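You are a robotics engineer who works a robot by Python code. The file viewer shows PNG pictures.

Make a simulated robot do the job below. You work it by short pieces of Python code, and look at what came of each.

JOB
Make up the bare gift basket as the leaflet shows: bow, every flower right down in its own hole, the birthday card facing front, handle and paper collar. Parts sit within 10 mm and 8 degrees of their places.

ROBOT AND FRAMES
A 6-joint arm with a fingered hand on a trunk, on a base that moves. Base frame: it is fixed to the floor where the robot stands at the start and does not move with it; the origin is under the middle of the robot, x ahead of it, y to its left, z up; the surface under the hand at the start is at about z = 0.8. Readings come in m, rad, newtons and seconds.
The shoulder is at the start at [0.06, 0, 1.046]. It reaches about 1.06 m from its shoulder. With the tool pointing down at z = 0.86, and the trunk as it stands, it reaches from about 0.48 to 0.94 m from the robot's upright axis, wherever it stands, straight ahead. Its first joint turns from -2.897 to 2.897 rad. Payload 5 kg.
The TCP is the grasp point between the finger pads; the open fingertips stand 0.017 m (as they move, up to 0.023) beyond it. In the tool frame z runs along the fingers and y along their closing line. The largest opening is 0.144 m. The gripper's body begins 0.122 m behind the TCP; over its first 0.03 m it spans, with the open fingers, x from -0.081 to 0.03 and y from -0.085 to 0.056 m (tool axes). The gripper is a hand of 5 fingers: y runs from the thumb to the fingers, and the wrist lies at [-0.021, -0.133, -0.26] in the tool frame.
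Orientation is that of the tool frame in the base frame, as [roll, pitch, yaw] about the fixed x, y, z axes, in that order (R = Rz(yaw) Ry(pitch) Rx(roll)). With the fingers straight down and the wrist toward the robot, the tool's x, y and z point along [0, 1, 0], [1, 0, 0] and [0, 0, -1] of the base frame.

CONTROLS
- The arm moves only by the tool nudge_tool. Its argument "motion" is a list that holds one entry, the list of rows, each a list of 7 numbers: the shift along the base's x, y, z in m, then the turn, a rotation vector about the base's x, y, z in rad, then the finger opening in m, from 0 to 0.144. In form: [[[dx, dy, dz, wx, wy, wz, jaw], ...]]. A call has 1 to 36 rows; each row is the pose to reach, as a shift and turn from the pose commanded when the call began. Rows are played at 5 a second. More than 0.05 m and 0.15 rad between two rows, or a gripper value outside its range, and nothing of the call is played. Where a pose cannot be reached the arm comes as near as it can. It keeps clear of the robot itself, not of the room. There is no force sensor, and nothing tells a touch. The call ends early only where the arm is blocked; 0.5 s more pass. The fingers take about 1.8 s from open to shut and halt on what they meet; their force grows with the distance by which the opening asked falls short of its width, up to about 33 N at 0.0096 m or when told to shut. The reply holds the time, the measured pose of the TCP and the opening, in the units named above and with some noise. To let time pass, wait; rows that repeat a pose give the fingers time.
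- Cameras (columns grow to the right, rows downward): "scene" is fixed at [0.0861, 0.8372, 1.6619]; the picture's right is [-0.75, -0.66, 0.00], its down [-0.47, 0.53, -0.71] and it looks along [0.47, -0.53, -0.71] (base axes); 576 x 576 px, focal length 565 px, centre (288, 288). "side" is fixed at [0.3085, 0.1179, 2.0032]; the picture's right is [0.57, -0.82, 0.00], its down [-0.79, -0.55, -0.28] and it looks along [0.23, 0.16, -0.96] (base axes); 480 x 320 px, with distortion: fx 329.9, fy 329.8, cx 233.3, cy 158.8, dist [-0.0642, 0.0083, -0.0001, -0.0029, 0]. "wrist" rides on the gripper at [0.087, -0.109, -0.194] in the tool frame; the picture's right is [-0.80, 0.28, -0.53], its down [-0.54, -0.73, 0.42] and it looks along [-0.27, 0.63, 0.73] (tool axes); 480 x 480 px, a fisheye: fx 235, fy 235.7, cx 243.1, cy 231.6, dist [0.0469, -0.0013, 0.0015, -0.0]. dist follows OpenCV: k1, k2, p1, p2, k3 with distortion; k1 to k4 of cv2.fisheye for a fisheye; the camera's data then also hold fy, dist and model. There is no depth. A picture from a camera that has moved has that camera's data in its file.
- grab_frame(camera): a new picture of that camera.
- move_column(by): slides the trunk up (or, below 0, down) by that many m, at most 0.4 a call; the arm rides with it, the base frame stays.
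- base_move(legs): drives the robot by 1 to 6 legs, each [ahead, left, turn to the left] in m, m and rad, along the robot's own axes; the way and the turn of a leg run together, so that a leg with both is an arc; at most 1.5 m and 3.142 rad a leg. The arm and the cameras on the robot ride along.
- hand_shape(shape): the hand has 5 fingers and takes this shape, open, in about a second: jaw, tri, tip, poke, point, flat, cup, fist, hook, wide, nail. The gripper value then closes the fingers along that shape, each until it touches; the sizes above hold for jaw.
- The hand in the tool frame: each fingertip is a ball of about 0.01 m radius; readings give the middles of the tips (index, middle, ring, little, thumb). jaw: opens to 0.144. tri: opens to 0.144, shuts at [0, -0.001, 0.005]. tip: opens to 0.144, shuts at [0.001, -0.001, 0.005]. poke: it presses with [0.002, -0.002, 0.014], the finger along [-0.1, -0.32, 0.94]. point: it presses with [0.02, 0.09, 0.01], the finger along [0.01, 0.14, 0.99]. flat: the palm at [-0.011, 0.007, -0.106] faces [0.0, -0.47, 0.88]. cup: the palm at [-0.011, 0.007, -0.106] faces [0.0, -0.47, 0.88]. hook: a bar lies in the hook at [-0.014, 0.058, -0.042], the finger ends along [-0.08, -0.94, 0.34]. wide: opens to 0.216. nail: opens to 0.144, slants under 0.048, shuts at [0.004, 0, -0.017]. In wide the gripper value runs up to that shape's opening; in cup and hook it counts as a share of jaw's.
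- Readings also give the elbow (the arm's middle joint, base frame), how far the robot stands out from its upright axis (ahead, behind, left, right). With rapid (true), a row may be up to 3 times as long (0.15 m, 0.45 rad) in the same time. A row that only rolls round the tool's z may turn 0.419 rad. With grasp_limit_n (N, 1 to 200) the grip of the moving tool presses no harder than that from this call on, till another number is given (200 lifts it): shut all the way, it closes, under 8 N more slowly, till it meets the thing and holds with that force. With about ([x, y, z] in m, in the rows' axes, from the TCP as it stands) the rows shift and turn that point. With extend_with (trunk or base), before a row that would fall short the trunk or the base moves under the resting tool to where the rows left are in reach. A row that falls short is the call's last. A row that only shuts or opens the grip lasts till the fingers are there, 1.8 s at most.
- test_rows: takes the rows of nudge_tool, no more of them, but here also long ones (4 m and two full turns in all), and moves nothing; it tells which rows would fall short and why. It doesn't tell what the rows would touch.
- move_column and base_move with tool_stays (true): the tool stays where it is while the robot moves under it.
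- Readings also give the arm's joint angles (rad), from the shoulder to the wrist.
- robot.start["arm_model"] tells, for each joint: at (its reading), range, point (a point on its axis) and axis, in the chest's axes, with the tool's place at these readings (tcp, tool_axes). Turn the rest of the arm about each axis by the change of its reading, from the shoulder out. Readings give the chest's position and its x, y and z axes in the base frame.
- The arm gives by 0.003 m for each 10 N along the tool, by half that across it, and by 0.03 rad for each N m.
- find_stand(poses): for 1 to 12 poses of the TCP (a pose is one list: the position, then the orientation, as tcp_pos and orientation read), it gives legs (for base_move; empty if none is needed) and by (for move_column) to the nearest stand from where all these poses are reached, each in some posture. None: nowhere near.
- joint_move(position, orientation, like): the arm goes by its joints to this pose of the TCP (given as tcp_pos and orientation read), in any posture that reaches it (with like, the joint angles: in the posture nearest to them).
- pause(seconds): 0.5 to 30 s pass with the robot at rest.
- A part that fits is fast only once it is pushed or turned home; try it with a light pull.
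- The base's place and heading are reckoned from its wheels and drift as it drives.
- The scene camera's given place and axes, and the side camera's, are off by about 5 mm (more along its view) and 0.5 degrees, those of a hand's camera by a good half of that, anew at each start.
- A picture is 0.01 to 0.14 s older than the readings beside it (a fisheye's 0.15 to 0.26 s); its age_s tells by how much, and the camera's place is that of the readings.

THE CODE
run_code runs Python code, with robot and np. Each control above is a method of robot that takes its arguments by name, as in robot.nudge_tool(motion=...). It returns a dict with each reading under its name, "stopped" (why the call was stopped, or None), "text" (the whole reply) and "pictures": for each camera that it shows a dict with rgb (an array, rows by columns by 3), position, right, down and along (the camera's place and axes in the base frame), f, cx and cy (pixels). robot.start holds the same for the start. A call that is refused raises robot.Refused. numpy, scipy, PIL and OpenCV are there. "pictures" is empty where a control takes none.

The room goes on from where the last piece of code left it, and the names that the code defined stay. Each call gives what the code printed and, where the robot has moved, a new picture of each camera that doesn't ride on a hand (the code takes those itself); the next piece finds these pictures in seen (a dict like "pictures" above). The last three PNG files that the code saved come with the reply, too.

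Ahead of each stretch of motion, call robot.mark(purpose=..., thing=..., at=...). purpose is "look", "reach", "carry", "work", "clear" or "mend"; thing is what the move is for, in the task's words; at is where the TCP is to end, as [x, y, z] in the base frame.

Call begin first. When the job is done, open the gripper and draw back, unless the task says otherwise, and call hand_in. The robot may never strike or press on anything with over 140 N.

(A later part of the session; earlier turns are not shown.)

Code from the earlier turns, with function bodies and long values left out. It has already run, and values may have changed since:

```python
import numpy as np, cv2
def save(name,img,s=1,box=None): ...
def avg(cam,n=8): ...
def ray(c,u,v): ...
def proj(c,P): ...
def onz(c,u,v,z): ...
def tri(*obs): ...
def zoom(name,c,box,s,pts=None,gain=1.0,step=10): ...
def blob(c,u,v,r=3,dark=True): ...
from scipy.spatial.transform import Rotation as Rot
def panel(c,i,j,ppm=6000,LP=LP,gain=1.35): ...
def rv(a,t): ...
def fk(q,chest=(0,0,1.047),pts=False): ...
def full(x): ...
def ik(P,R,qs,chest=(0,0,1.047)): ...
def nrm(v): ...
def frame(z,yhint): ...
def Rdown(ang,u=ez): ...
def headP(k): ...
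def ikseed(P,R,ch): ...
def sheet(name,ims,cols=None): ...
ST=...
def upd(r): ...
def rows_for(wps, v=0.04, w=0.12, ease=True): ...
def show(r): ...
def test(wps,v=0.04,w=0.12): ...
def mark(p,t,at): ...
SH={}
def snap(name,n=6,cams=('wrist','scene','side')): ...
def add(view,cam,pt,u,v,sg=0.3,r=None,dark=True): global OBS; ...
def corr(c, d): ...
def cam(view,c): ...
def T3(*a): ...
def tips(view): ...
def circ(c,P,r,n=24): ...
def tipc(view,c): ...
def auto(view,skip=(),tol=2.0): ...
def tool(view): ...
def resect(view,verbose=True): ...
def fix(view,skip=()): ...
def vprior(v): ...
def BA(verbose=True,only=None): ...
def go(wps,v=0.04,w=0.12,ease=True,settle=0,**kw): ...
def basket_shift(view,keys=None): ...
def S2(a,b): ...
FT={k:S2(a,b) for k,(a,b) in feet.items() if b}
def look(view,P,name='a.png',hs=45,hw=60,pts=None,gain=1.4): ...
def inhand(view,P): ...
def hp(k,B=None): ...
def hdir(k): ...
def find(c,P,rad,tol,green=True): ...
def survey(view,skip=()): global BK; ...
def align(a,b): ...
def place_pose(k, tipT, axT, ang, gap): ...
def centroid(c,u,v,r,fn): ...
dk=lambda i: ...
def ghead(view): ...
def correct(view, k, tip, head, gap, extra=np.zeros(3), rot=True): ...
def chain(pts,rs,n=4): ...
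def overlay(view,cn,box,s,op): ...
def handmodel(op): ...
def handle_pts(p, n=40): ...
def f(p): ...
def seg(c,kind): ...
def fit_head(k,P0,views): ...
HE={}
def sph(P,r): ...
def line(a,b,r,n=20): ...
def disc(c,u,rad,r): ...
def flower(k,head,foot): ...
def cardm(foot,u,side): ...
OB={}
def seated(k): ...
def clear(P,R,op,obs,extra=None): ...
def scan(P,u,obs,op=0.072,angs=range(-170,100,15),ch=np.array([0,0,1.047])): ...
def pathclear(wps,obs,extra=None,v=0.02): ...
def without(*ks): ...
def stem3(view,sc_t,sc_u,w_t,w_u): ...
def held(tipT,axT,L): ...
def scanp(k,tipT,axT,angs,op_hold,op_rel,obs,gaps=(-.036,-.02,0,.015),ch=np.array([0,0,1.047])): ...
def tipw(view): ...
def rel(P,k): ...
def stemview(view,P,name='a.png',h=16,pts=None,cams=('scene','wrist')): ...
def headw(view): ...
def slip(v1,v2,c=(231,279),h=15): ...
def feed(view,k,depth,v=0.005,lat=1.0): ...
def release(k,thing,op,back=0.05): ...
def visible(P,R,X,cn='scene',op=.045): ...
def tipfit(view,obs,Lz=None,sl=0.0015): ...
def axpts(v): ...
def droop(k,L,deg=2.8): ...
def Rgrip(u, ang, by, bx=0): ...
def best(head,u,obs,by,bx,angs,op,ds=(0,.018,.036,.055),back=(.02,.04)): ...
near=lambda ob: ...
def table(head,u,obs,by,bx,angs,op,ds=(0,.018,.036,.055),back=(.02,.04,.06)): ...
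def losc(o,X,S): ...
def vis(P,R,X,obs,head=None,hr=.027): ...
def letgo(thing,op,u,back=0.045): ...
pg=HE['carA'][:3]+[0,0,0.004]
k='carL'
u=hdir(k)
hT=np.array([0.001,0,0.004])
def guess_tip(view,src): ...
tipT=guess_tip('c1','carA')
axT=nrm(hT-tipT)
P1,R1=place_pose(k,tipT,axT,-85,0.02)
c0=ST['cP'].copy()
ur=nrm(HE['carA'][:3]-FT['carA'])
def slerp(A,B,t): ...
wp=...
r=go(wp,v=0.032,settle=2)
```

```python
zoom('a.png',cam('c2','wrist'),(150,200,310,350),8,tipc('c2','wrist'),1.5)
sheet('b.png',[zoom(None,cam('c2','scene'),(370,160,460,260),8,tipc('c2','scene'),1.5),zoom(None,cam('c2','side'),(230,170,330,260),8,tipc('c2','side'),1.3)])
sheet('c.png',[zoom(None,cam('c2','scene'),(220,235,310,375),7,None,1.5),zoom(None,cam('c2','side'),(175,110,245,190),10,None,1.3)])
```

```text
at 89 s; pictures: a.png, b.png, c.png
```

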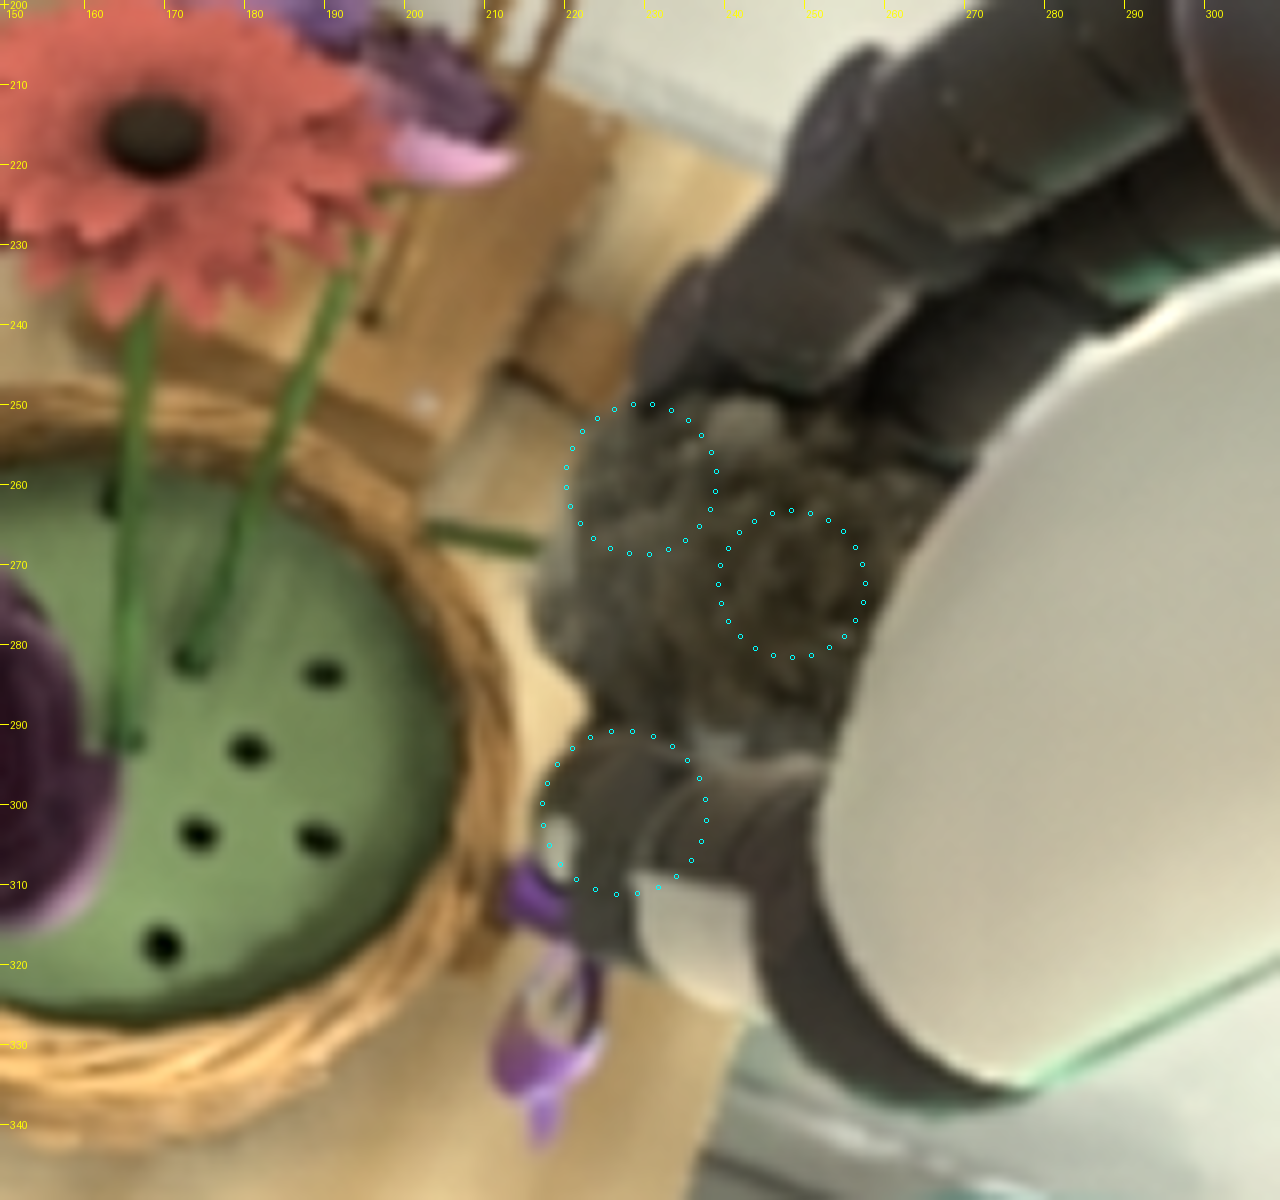

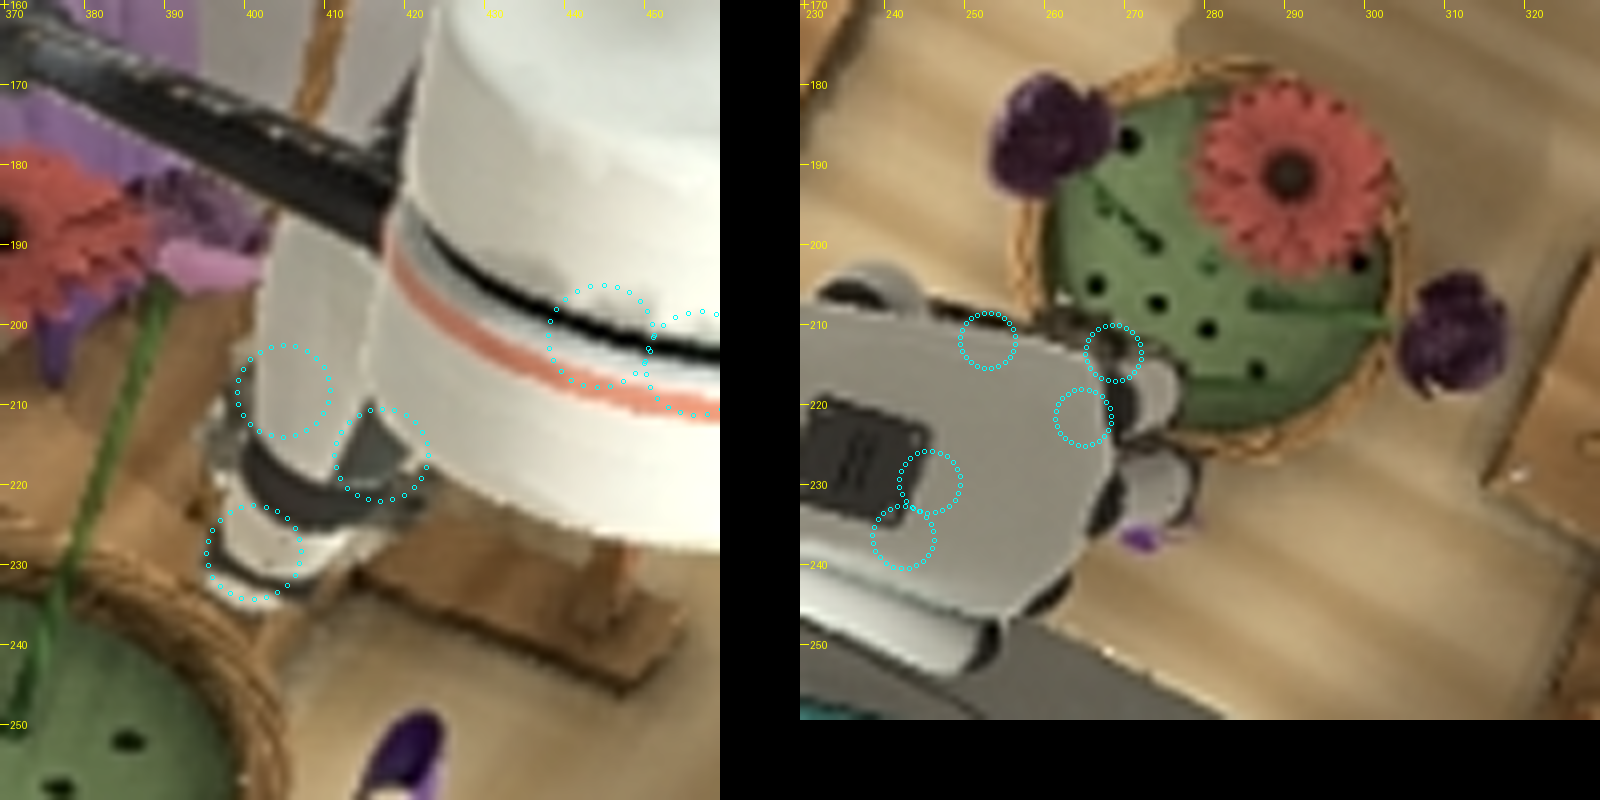

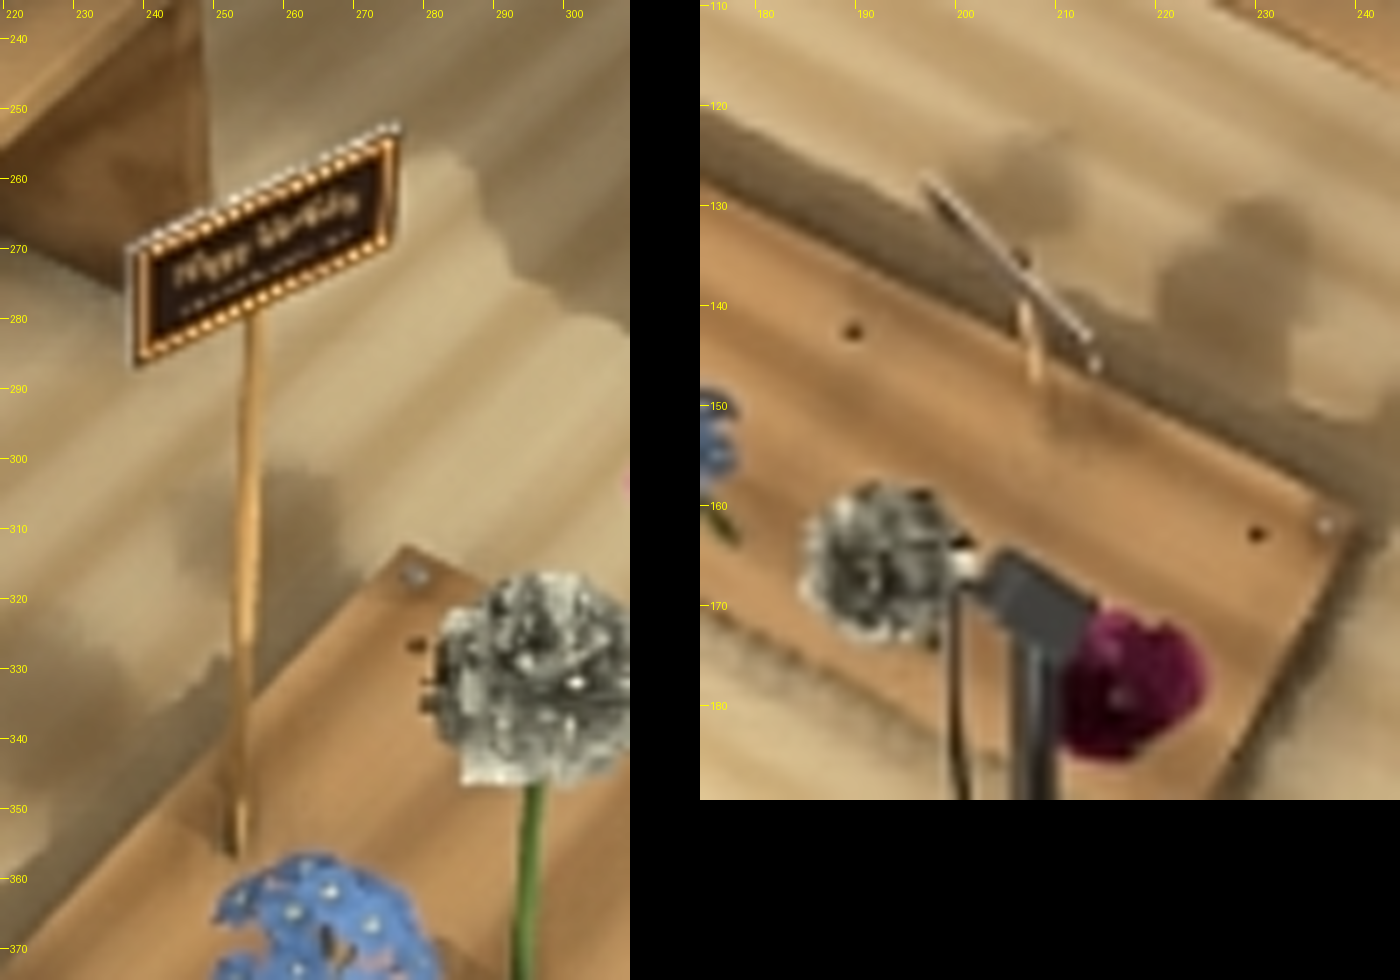

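```python
p,R=tool('c2');C=cam('c2','wrist')
o,d=ray(C,243,273)
for t_ in(.222,.228,.234,.24): print('head',R.T@(o+d*t_-p))
hT=R.T@(o+d*.228-p)
o,d=ray(C,203,265.5);H_=p+R@hT
ts=np.linspace(.3,.45,1501);X=o+d*ts[:,None];i=np.argmin(np.abs(np.linalg.norm(X-H_,axis=1)-.161));tipc2=X[i];tipT=R.T@(tipc2-p);print(tipT,tipc2,np.degrees(np.arccos(nrm(tipT-hT)[2])))
pts=[tipc2+(H_-tipc2)*t_ for t_ in(0,.2,.4,.6,1)]
stemview('c2',tipc2*.8+H_*.2,h=22,pts=pts,cams=('scene','side','wrist'))
```

```text
head [ 0.0061  0.0005 -0.0198]
head [ 0.0039  0.0034 -0.0151]
head [ 0.0017  0.0064 -0.0103]
head [-0.0005  0.0093 -0.0056]
[0.0063 0.0673 0.1327] [0.5068 0.0354 0.9379] 23.397123676265654
at 89 s; pictures: a.png
```

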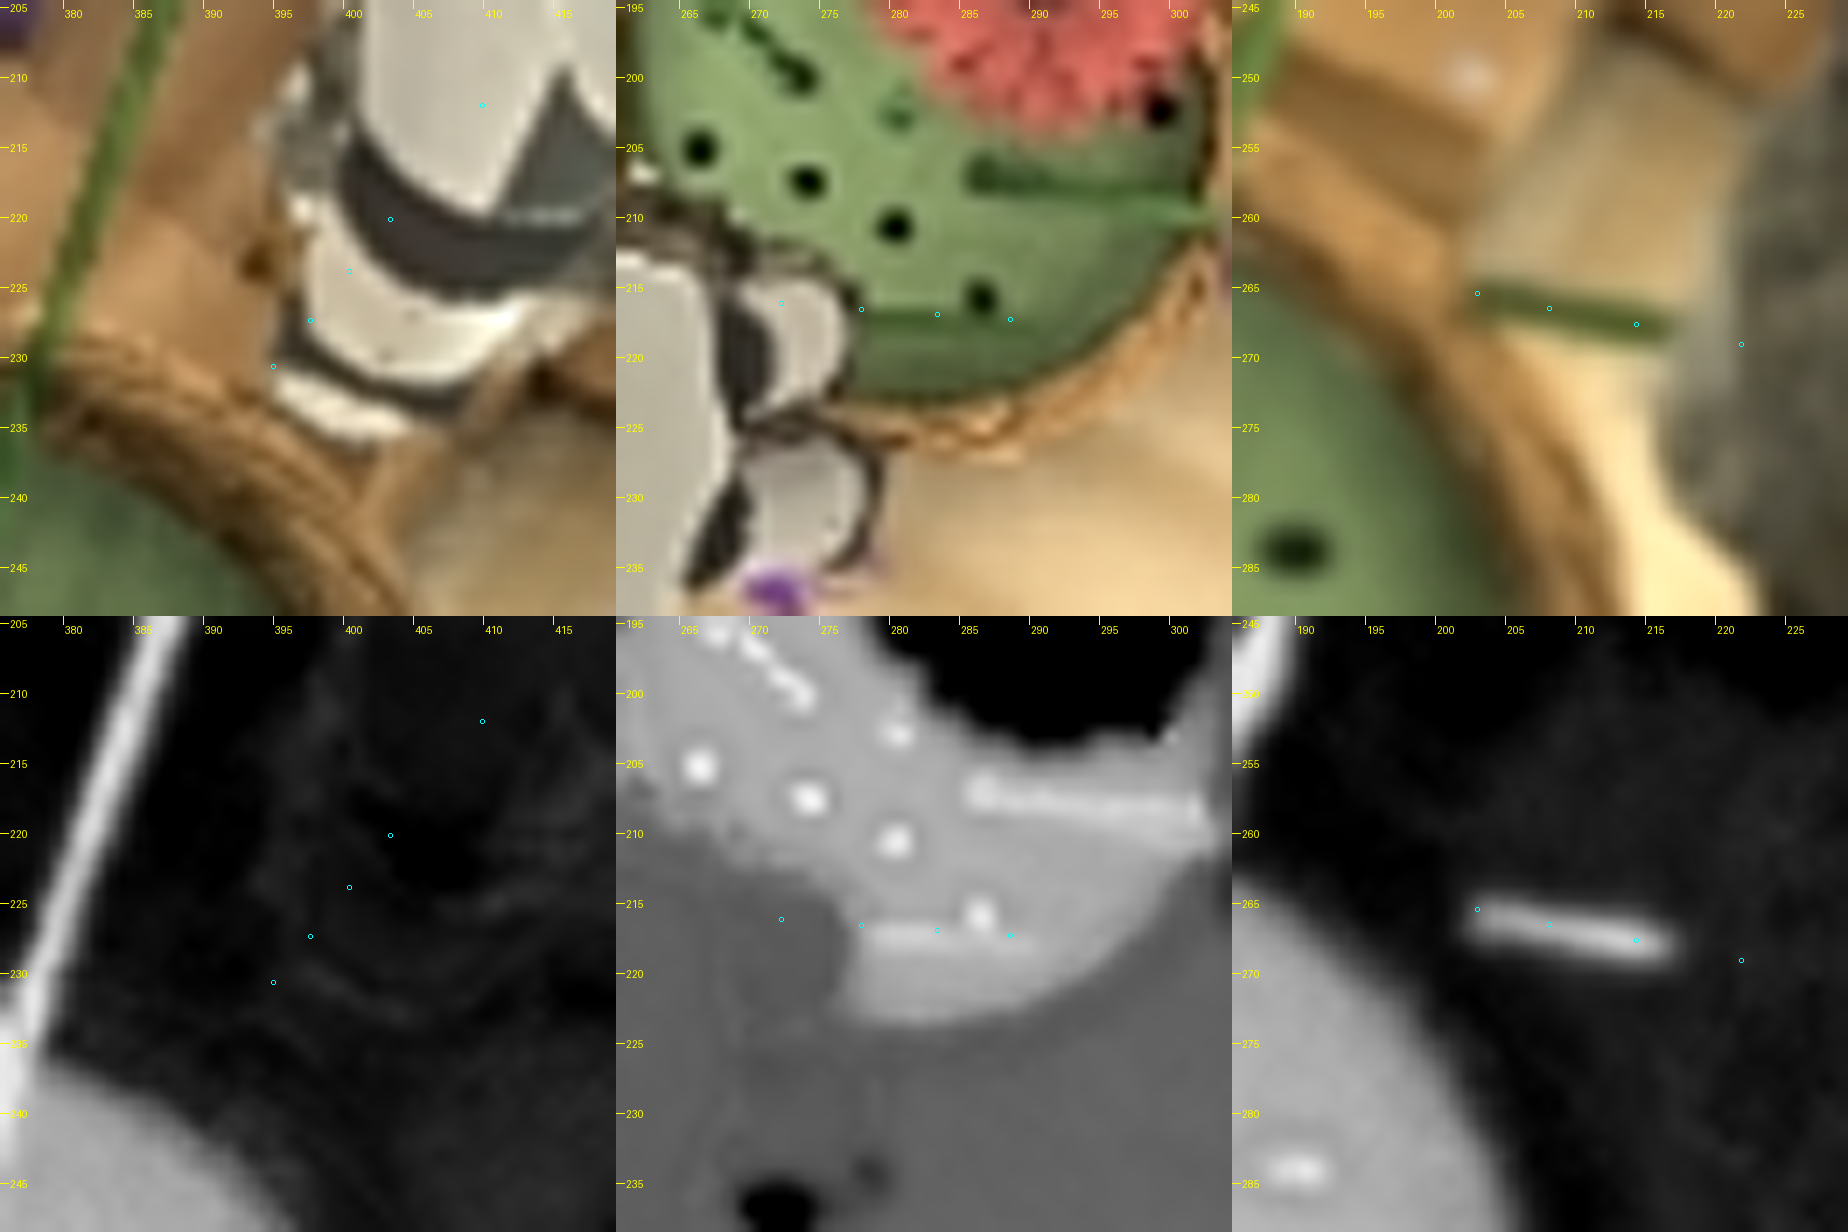

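```python
hT=np.array([0.003,0.005,-0.0125])
tipT=tipfit('c2',{'side':(289.7,218.1),'wrist':(203,265.8)},0.162,0.003);axT=nrm(hT-tipT)
# card has turned in the rack
CT=[T3(('c2','scene',238,269.7),('c2','side',197,127))[0],T3(('c2','scene',277,252.3),('c2','side',214.3,146))[0]];print(CT,np.linalg.norm(CT[0]-CT[1]),np.degrees(np.arctan2(*(CT[1]-CT[0])[:2]*[1,-1])))
OB['rcard']=cardm(FT['card'],nrm((CT[0]+CT[1])/2-FT['card']),nrm(CT[0]-CT[1]))
scanp(k,tipT,axT,(-100,-90,-80,-70),.03,.062,near(OB))
P1,R1=place_pose(k,tipT,axT,-85,0.018)
print(vis(P1,R1,hp(k)+u*.018,near(OB),P1+R1@hT),P1)
wp=[(P1,R1,None)]
pathclear(wp,without('rim'),held(tipT,axT,.14),v=.005);test(wp);
```

```text
tip inhand [0.0045 0.0702 0.1388] res [-0.4 -0.4  0.2 -0.1  0.9] gap 47.3 lateral [  7.6 -64.5  13.2] mm
[array([0.5551, 0.4168, 1.0699]), array([0.54  , 0.342 , 1.0626])] 0.07666260825058306 -11.433514621975544
-100 25.5 purL | 22.9 purL | ik 0
-90 31.6 purL | 31.3 purL | ik 0
-80 23.5 gerb | 23.4 gerb | ik 0
-70 13.3 gerb | 12.8 gerb | ik 0
wrist 13/29 scene 30/44 side 14/7 [0.4468 0.1221 1.0305]
min clearance 0.0262 purL at 6 / 7 [0.4468 0.1221 1.0305]
5 every row is in reach
fingertips at the last pose, as now bent (base frame): [[0.465, 0.106, 1.027], [0.442, 0.102, 1.019], [0.387, 0.098, 1.103], [0.369, 0.093, 1.105], [0.44, 0.144, 1.032]]
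at 89 s; pictures: scene, side
```

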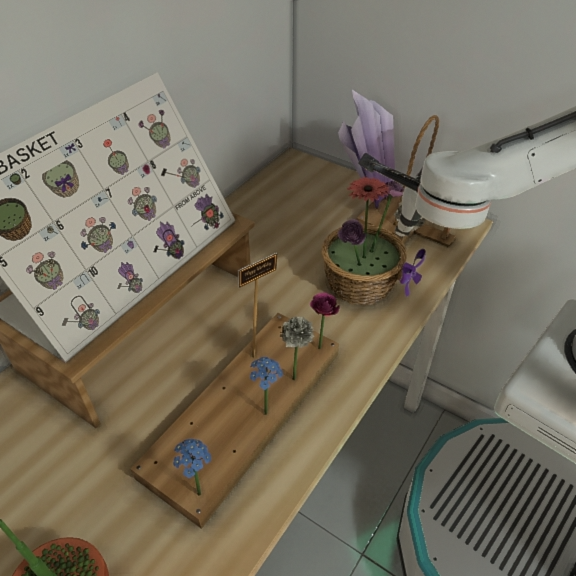

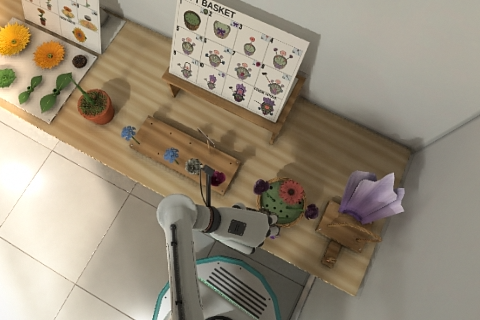

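```python
P1,R1=place_pose(k,tipT,axT,-88,0.022)
mark('mend','carnation',P1)
r=go([(P1,R1,None)],w=0.09,settle=2,grasp_limit_n=6);print(r['fingertips'])
s=snap('c3');survey('c3',skip=[k]);print(rel(tipw('c3'),k));slip('c2','c3',(240,272))
stemview('c3',hp(k)+u*.03,h=22,pts=[hp(k),tipw('c3')],cams=('scene','side','wrist'))
zoom('b.png',cam('c3','wrist'),(150,200,310,350),6,tipc('c3','wrist'),1.5)
```

```text
t 91.2 stop None tcp [0.4455 0.1221 1.0347] dP [-0.1532 -0.8597  0.3886] dR [5.3505 1.8856 5.8847] open 0.0203 q [-0.609, -0.37, 0.0, 2.281, -1.0, 1.381, 1.895] ch 1.0453
[[0.0125, 0.0214, 0.0057], [-0.0119, 0.0176, 0.0048], [-0.0348, -0.0059, -0.0913], [-0.0524, -0.0075, -0.0982], [0.0018, -0.0225, 0.0043]]
survey c3 {'wrist': 3, 'scene': 1, 'side': 3} VD [ 0.3  0.1 -0.1 -0.3  0.7 -0. ] basket mm [ 0.  -0.9] deg -0.8 rms px 0.07
gap 22.5 lateral [-1.6 -0.6 -0.6] mm
head slip px [-0.75  0.75] 0.53
at 91 s; pictures: scene, side, a.png, b.png
```

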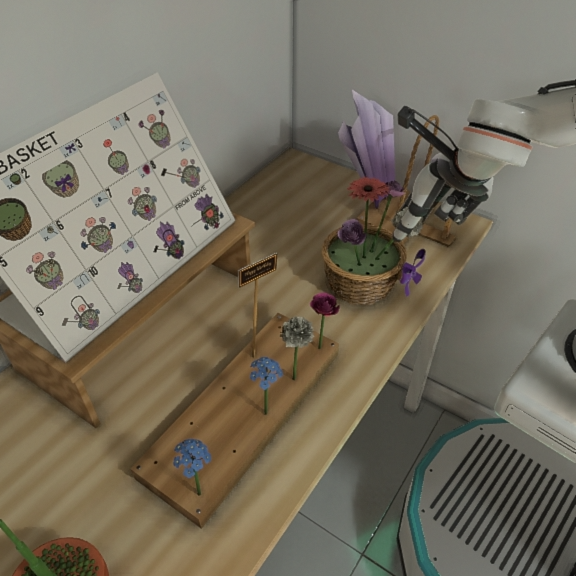

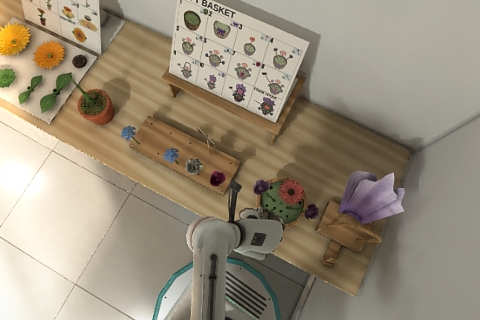

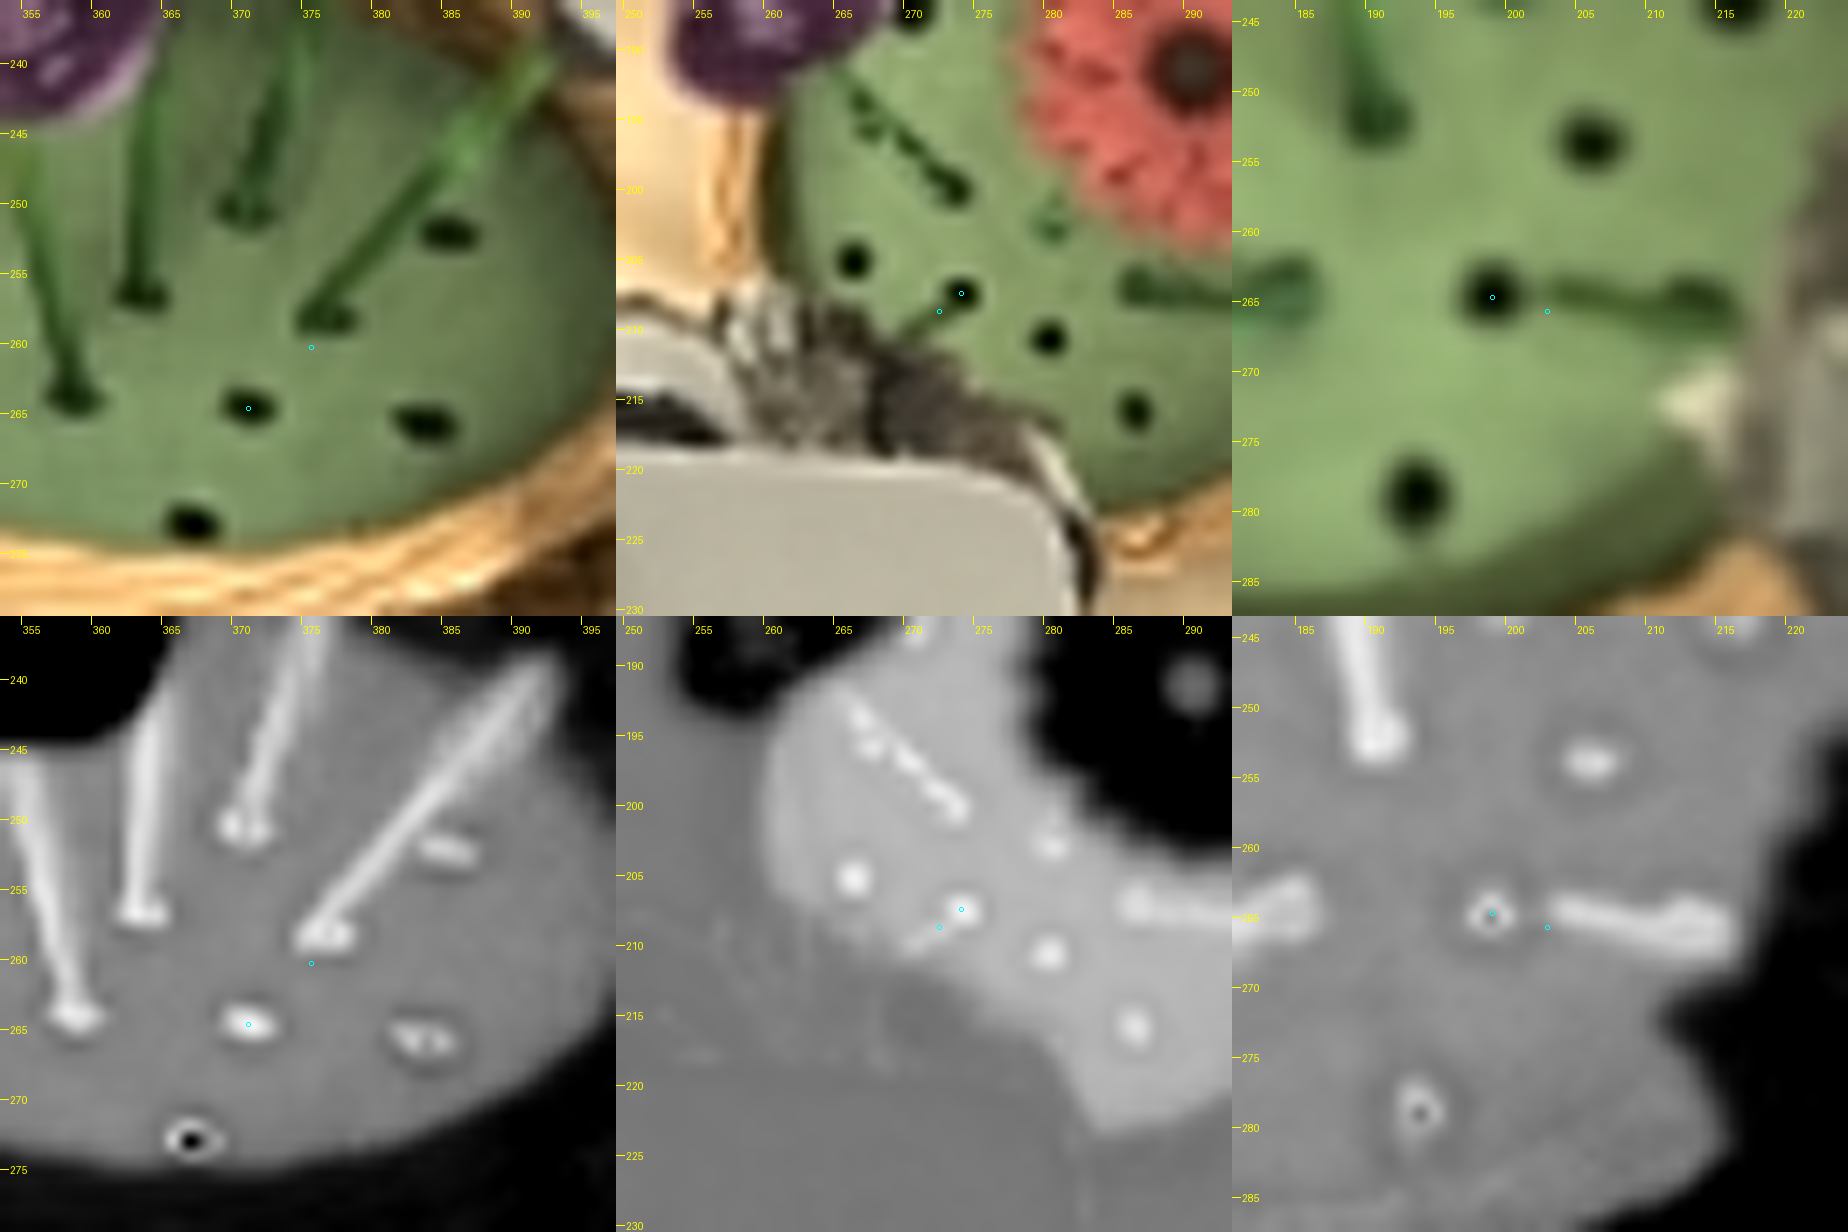

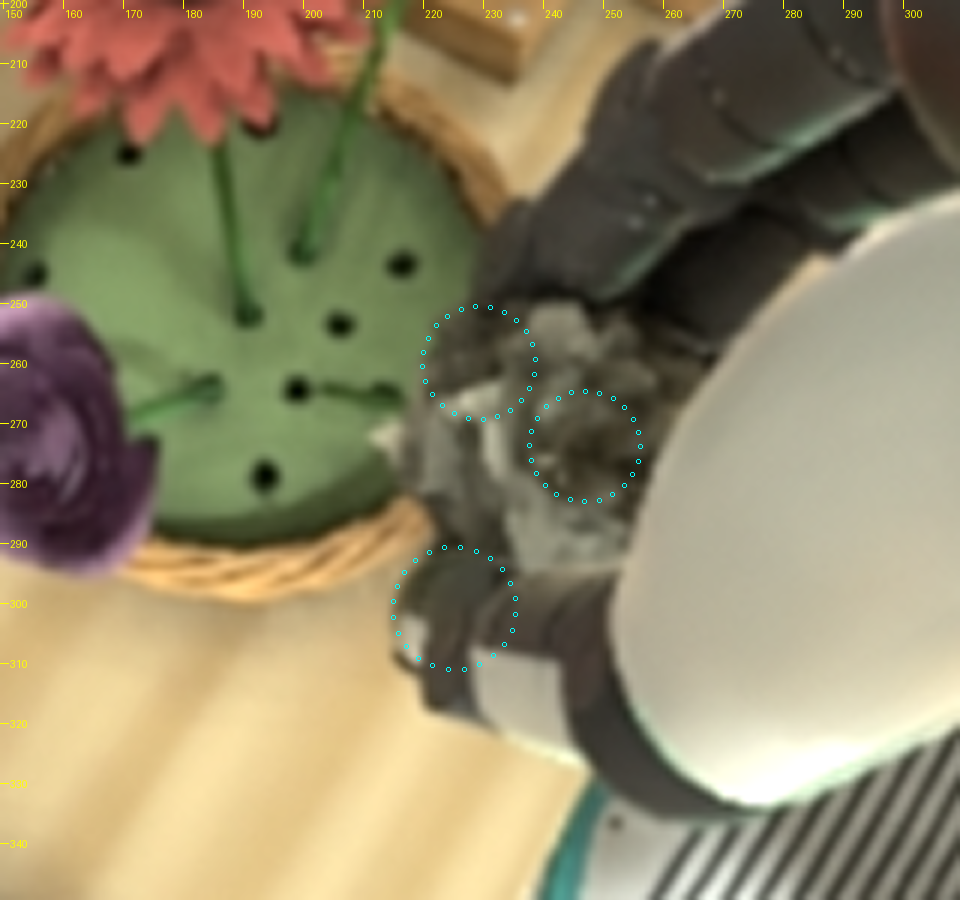

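```python
tipT=tipfit('c3',{'scene':(375.5,257.7),'wrist':(203.4,264.3)},0.162,0.004)
P2,R2=correct('c3',k,tipw('c3'),headw('c3'),0.004)
mark('carry','carnation',P2-u*.042)
r=go([(P2,R2,None)],v=0.008,settle=2);print(r['fingertips'])
s=snap('c4');survey('c4',skip=[k]);print(rel(tipw('c4'),k));slip('c3','c4',(240,272))
stemview('c4',hp(k)+u*.012,pts=axpts('c4'))
```

```text
tip inhand [0.0071 0.0697 0.1333] res [ 1.6  0.5 -1.3 -0.4 -0.6] gap 27.6 lateral [ 1.  -1.8  0.7] mm
t 92.5 stop None tcp [0.4568 0.1226 1.0139] dP [0.8152 1.652  0.6365] dR [-0.3677 -0.334   4.0268] open 0.0204 q [-0.581, -0.319, 0.0, 2.288, -0.981, 1.312, 1.923] ch 1.0453
[[0.0125, 0.0214, 0.0057], [-0.0119, 0.0176, 0.0048], [-0.035, -0.0068, -0.0899], [-0.0525, -0.0092, -0.098], [0.0018, -0.0225, 0.0043]]
survey c4 {'wrist': 3, 'scene': 1, 'side': 2} VD [ 0.2 -0.3 -0.   0.8  0.5  0. ] basket mm [-0.  -0.9] deg -0.9 rms px 0.06
gap 3.7 lateral [ 0.9 -0.5  0.4] mm
head slip px [0. 0.] 0.95
at 93 s; pictures: scene, side, a.png
```

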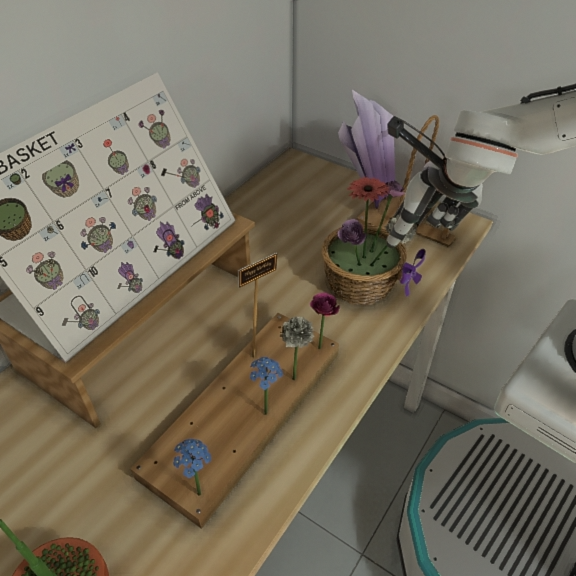

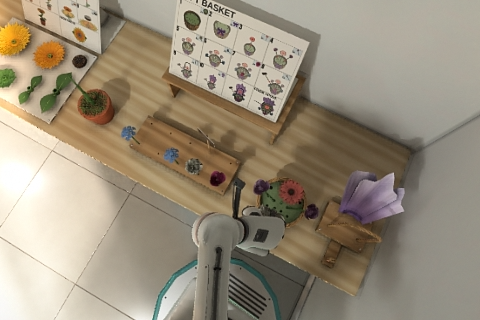

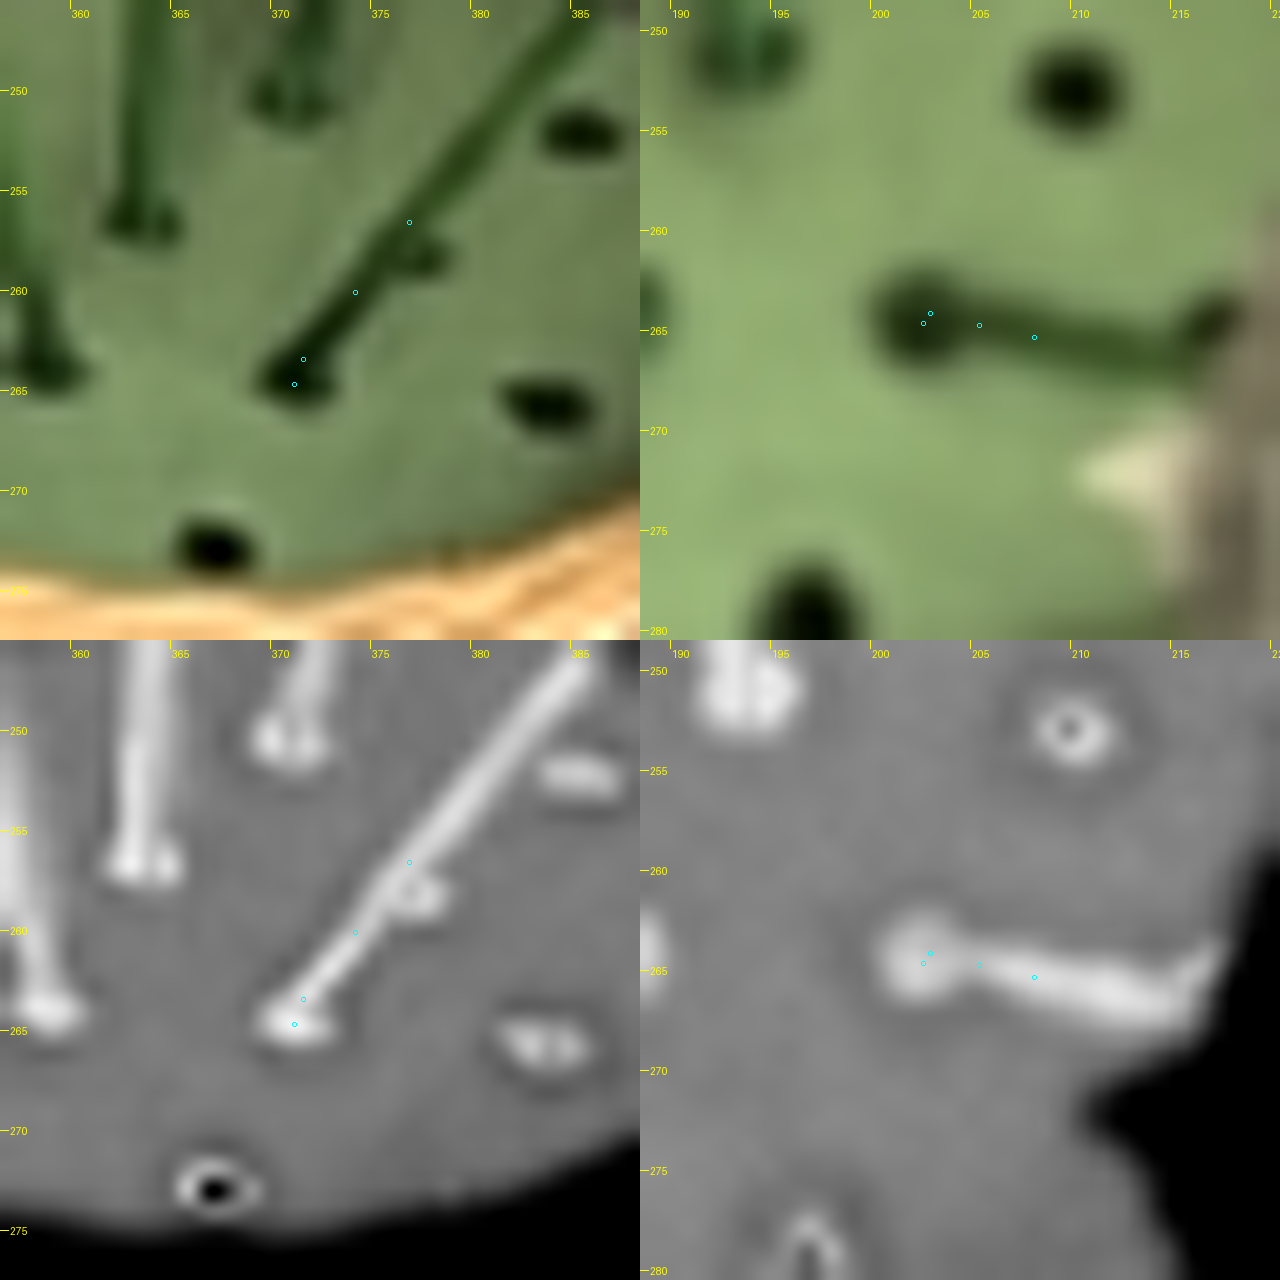

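```python
def slip(v1,v2,c=(231,279),h=15):
    a=SH[v1]['wrist']['rgb'][c[1]-h:c[1]+h,c[0]-h:c[0]+h].astype(np.float32);b=SH[v2]['wrist']['rgb'][c[1]-h-12:c[1]+h+12,c[0]-h-12:c[0]+h+12].astype(np.float32)
    a=cv2.resize(a,None,fx=4,fy=4,interpolation=cv2.INTER_CUBIC);b=cv2.resize(b,None,fx=4,fy=4,interpolation=cv2.INTER_CUBIC)
    m=cv2.matchTemplate(b,a,cv2.TM_CCOEFF_NORMED);_,mx,_,l=cv2.minMaxLoc(m);d=np.array(l)/4-12;print('head slip px',d,round(mx,2));return np.hypot(*d)
mark('work','carnation',ST['cP']-u*.042)
r=feed('c4',k,0.018);print(r['fingertips'])
s=snap('c5');survey('c5',skip=[k]);print(rel(tipw('c5'),k));sl=slip('c4','c5',(240,272));v_='c5'
if sl<1.1:
    r=feed('c5',k,0.039,lat=0);print(r['fingertips'])
    s=snap('c6');survey('c6',skip=[k]);print(rel(tipw('c6'),k));slip('c5','c6',(240,272));v_='c6'
look(v_,hp(k)+u*.07,hs=42,hw=52,pts=[hp(k),tipw(v_),headw(v_)])
```

```text
t 94.1 stop None tcp [0.4643 0.1176 0.9936] dP [ 0.7467 -0.7416  0.5425] dR [-0.3677 -0.334   4.0268] open 0.0199 q [-0.562, -0.284, 0.0, 2.309, -0.974, 1.243, 1.967] ch 1.0453
[[0.0125, 0.0203, 0.0055], [-0.0119, 0.0176, 0.0048], [-0.0351, -0.008, -0.0894], [-0.0521, -0.0088, -0.0977], [0.0001, -0.0235, 0.0041]]
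survey c5 {'wrist': 2, 'scene': 1, 'side': 0} VD [ 0.4 -0.2  0.1  0.6  0.9 -0.1] basket mm [-0.1 -0.7] deg -0.7 rms px 0.03
gap -16.7 lateral [-0.3 -0.6 -0.1] mm
head slip px [0.25 0.25] 0.96
t 95.6 stop None tcp [0.4721 0.1154 0.9742] dP [-0.1226  0.177   1.4397] dR [-0.3677 -0.334   4.0268] open 0.019 q [-0.539, -0.243, 0.0, 2.327, -0.974, 1.171, 2.016] ch 1.0453
[[0.0115, 0.0153, 0.0044], [-0.0126, 0.017, 0.0052], [-0.0359, -0.0092, -0.0873], [-0.0511, -0.0096, -0.096], [0.0015, -0.0199, 0.0031]]
survey c6 {'wrist': 2, 'scene': 1, 'side': 0} VD [ 0.5 -0.2 -0.   0.5  1.  -0.1] basket mm [-0.3 -0.9] deg -0.4 rms px 0.05
gap -38.9 lateral [0.7 0.  0.3] mm
head slip px [ 5.75 -1.75] 0.64
at 96 s; pictures: scene, side, a.png
```

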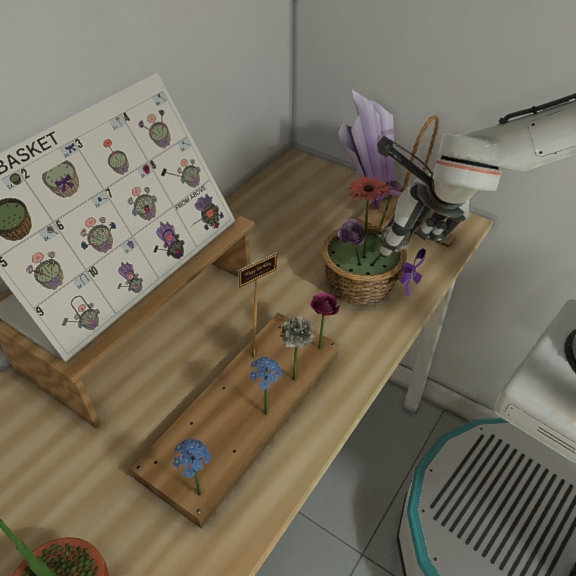

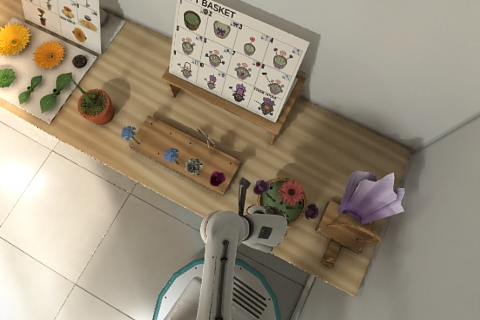

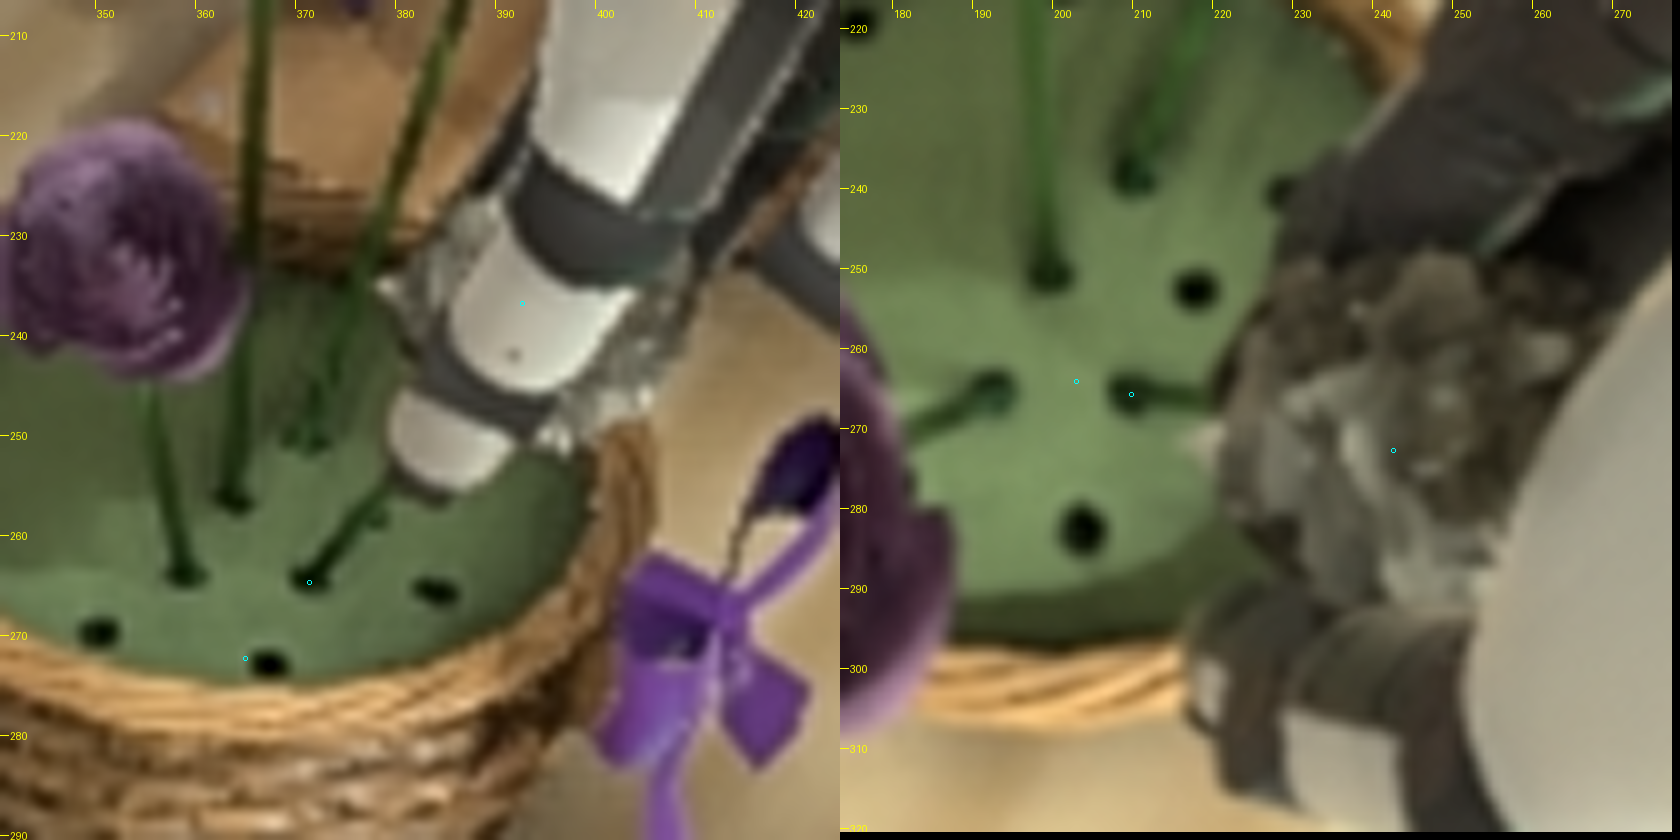

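```python
print(rel(T3(('c6','scene',394,238),('c6','wrist',248.5,270.7))[0],k))
def fit_head2(kind,P0,views,r0=None):
    return fit_head(kind,P0,views)
sheet('a.png',[zoom(None,cam(v,'scene'),(370,200,430,265),9,circ(cam(v,'scene'),headw(v),.027),1.5) for v in('c4','c5','c6')]+[zoom(None,cam(v,'wrist'),(205,240,275,305),8,circ(cam(v,'wrist'),headw(v),.027),1.5) for v in('c4','c5','c6')],3)
```

```text
gap 116.2 lateral [-3.1 -4.  -0.7] mm
at 96 s; pictures: a.png
```

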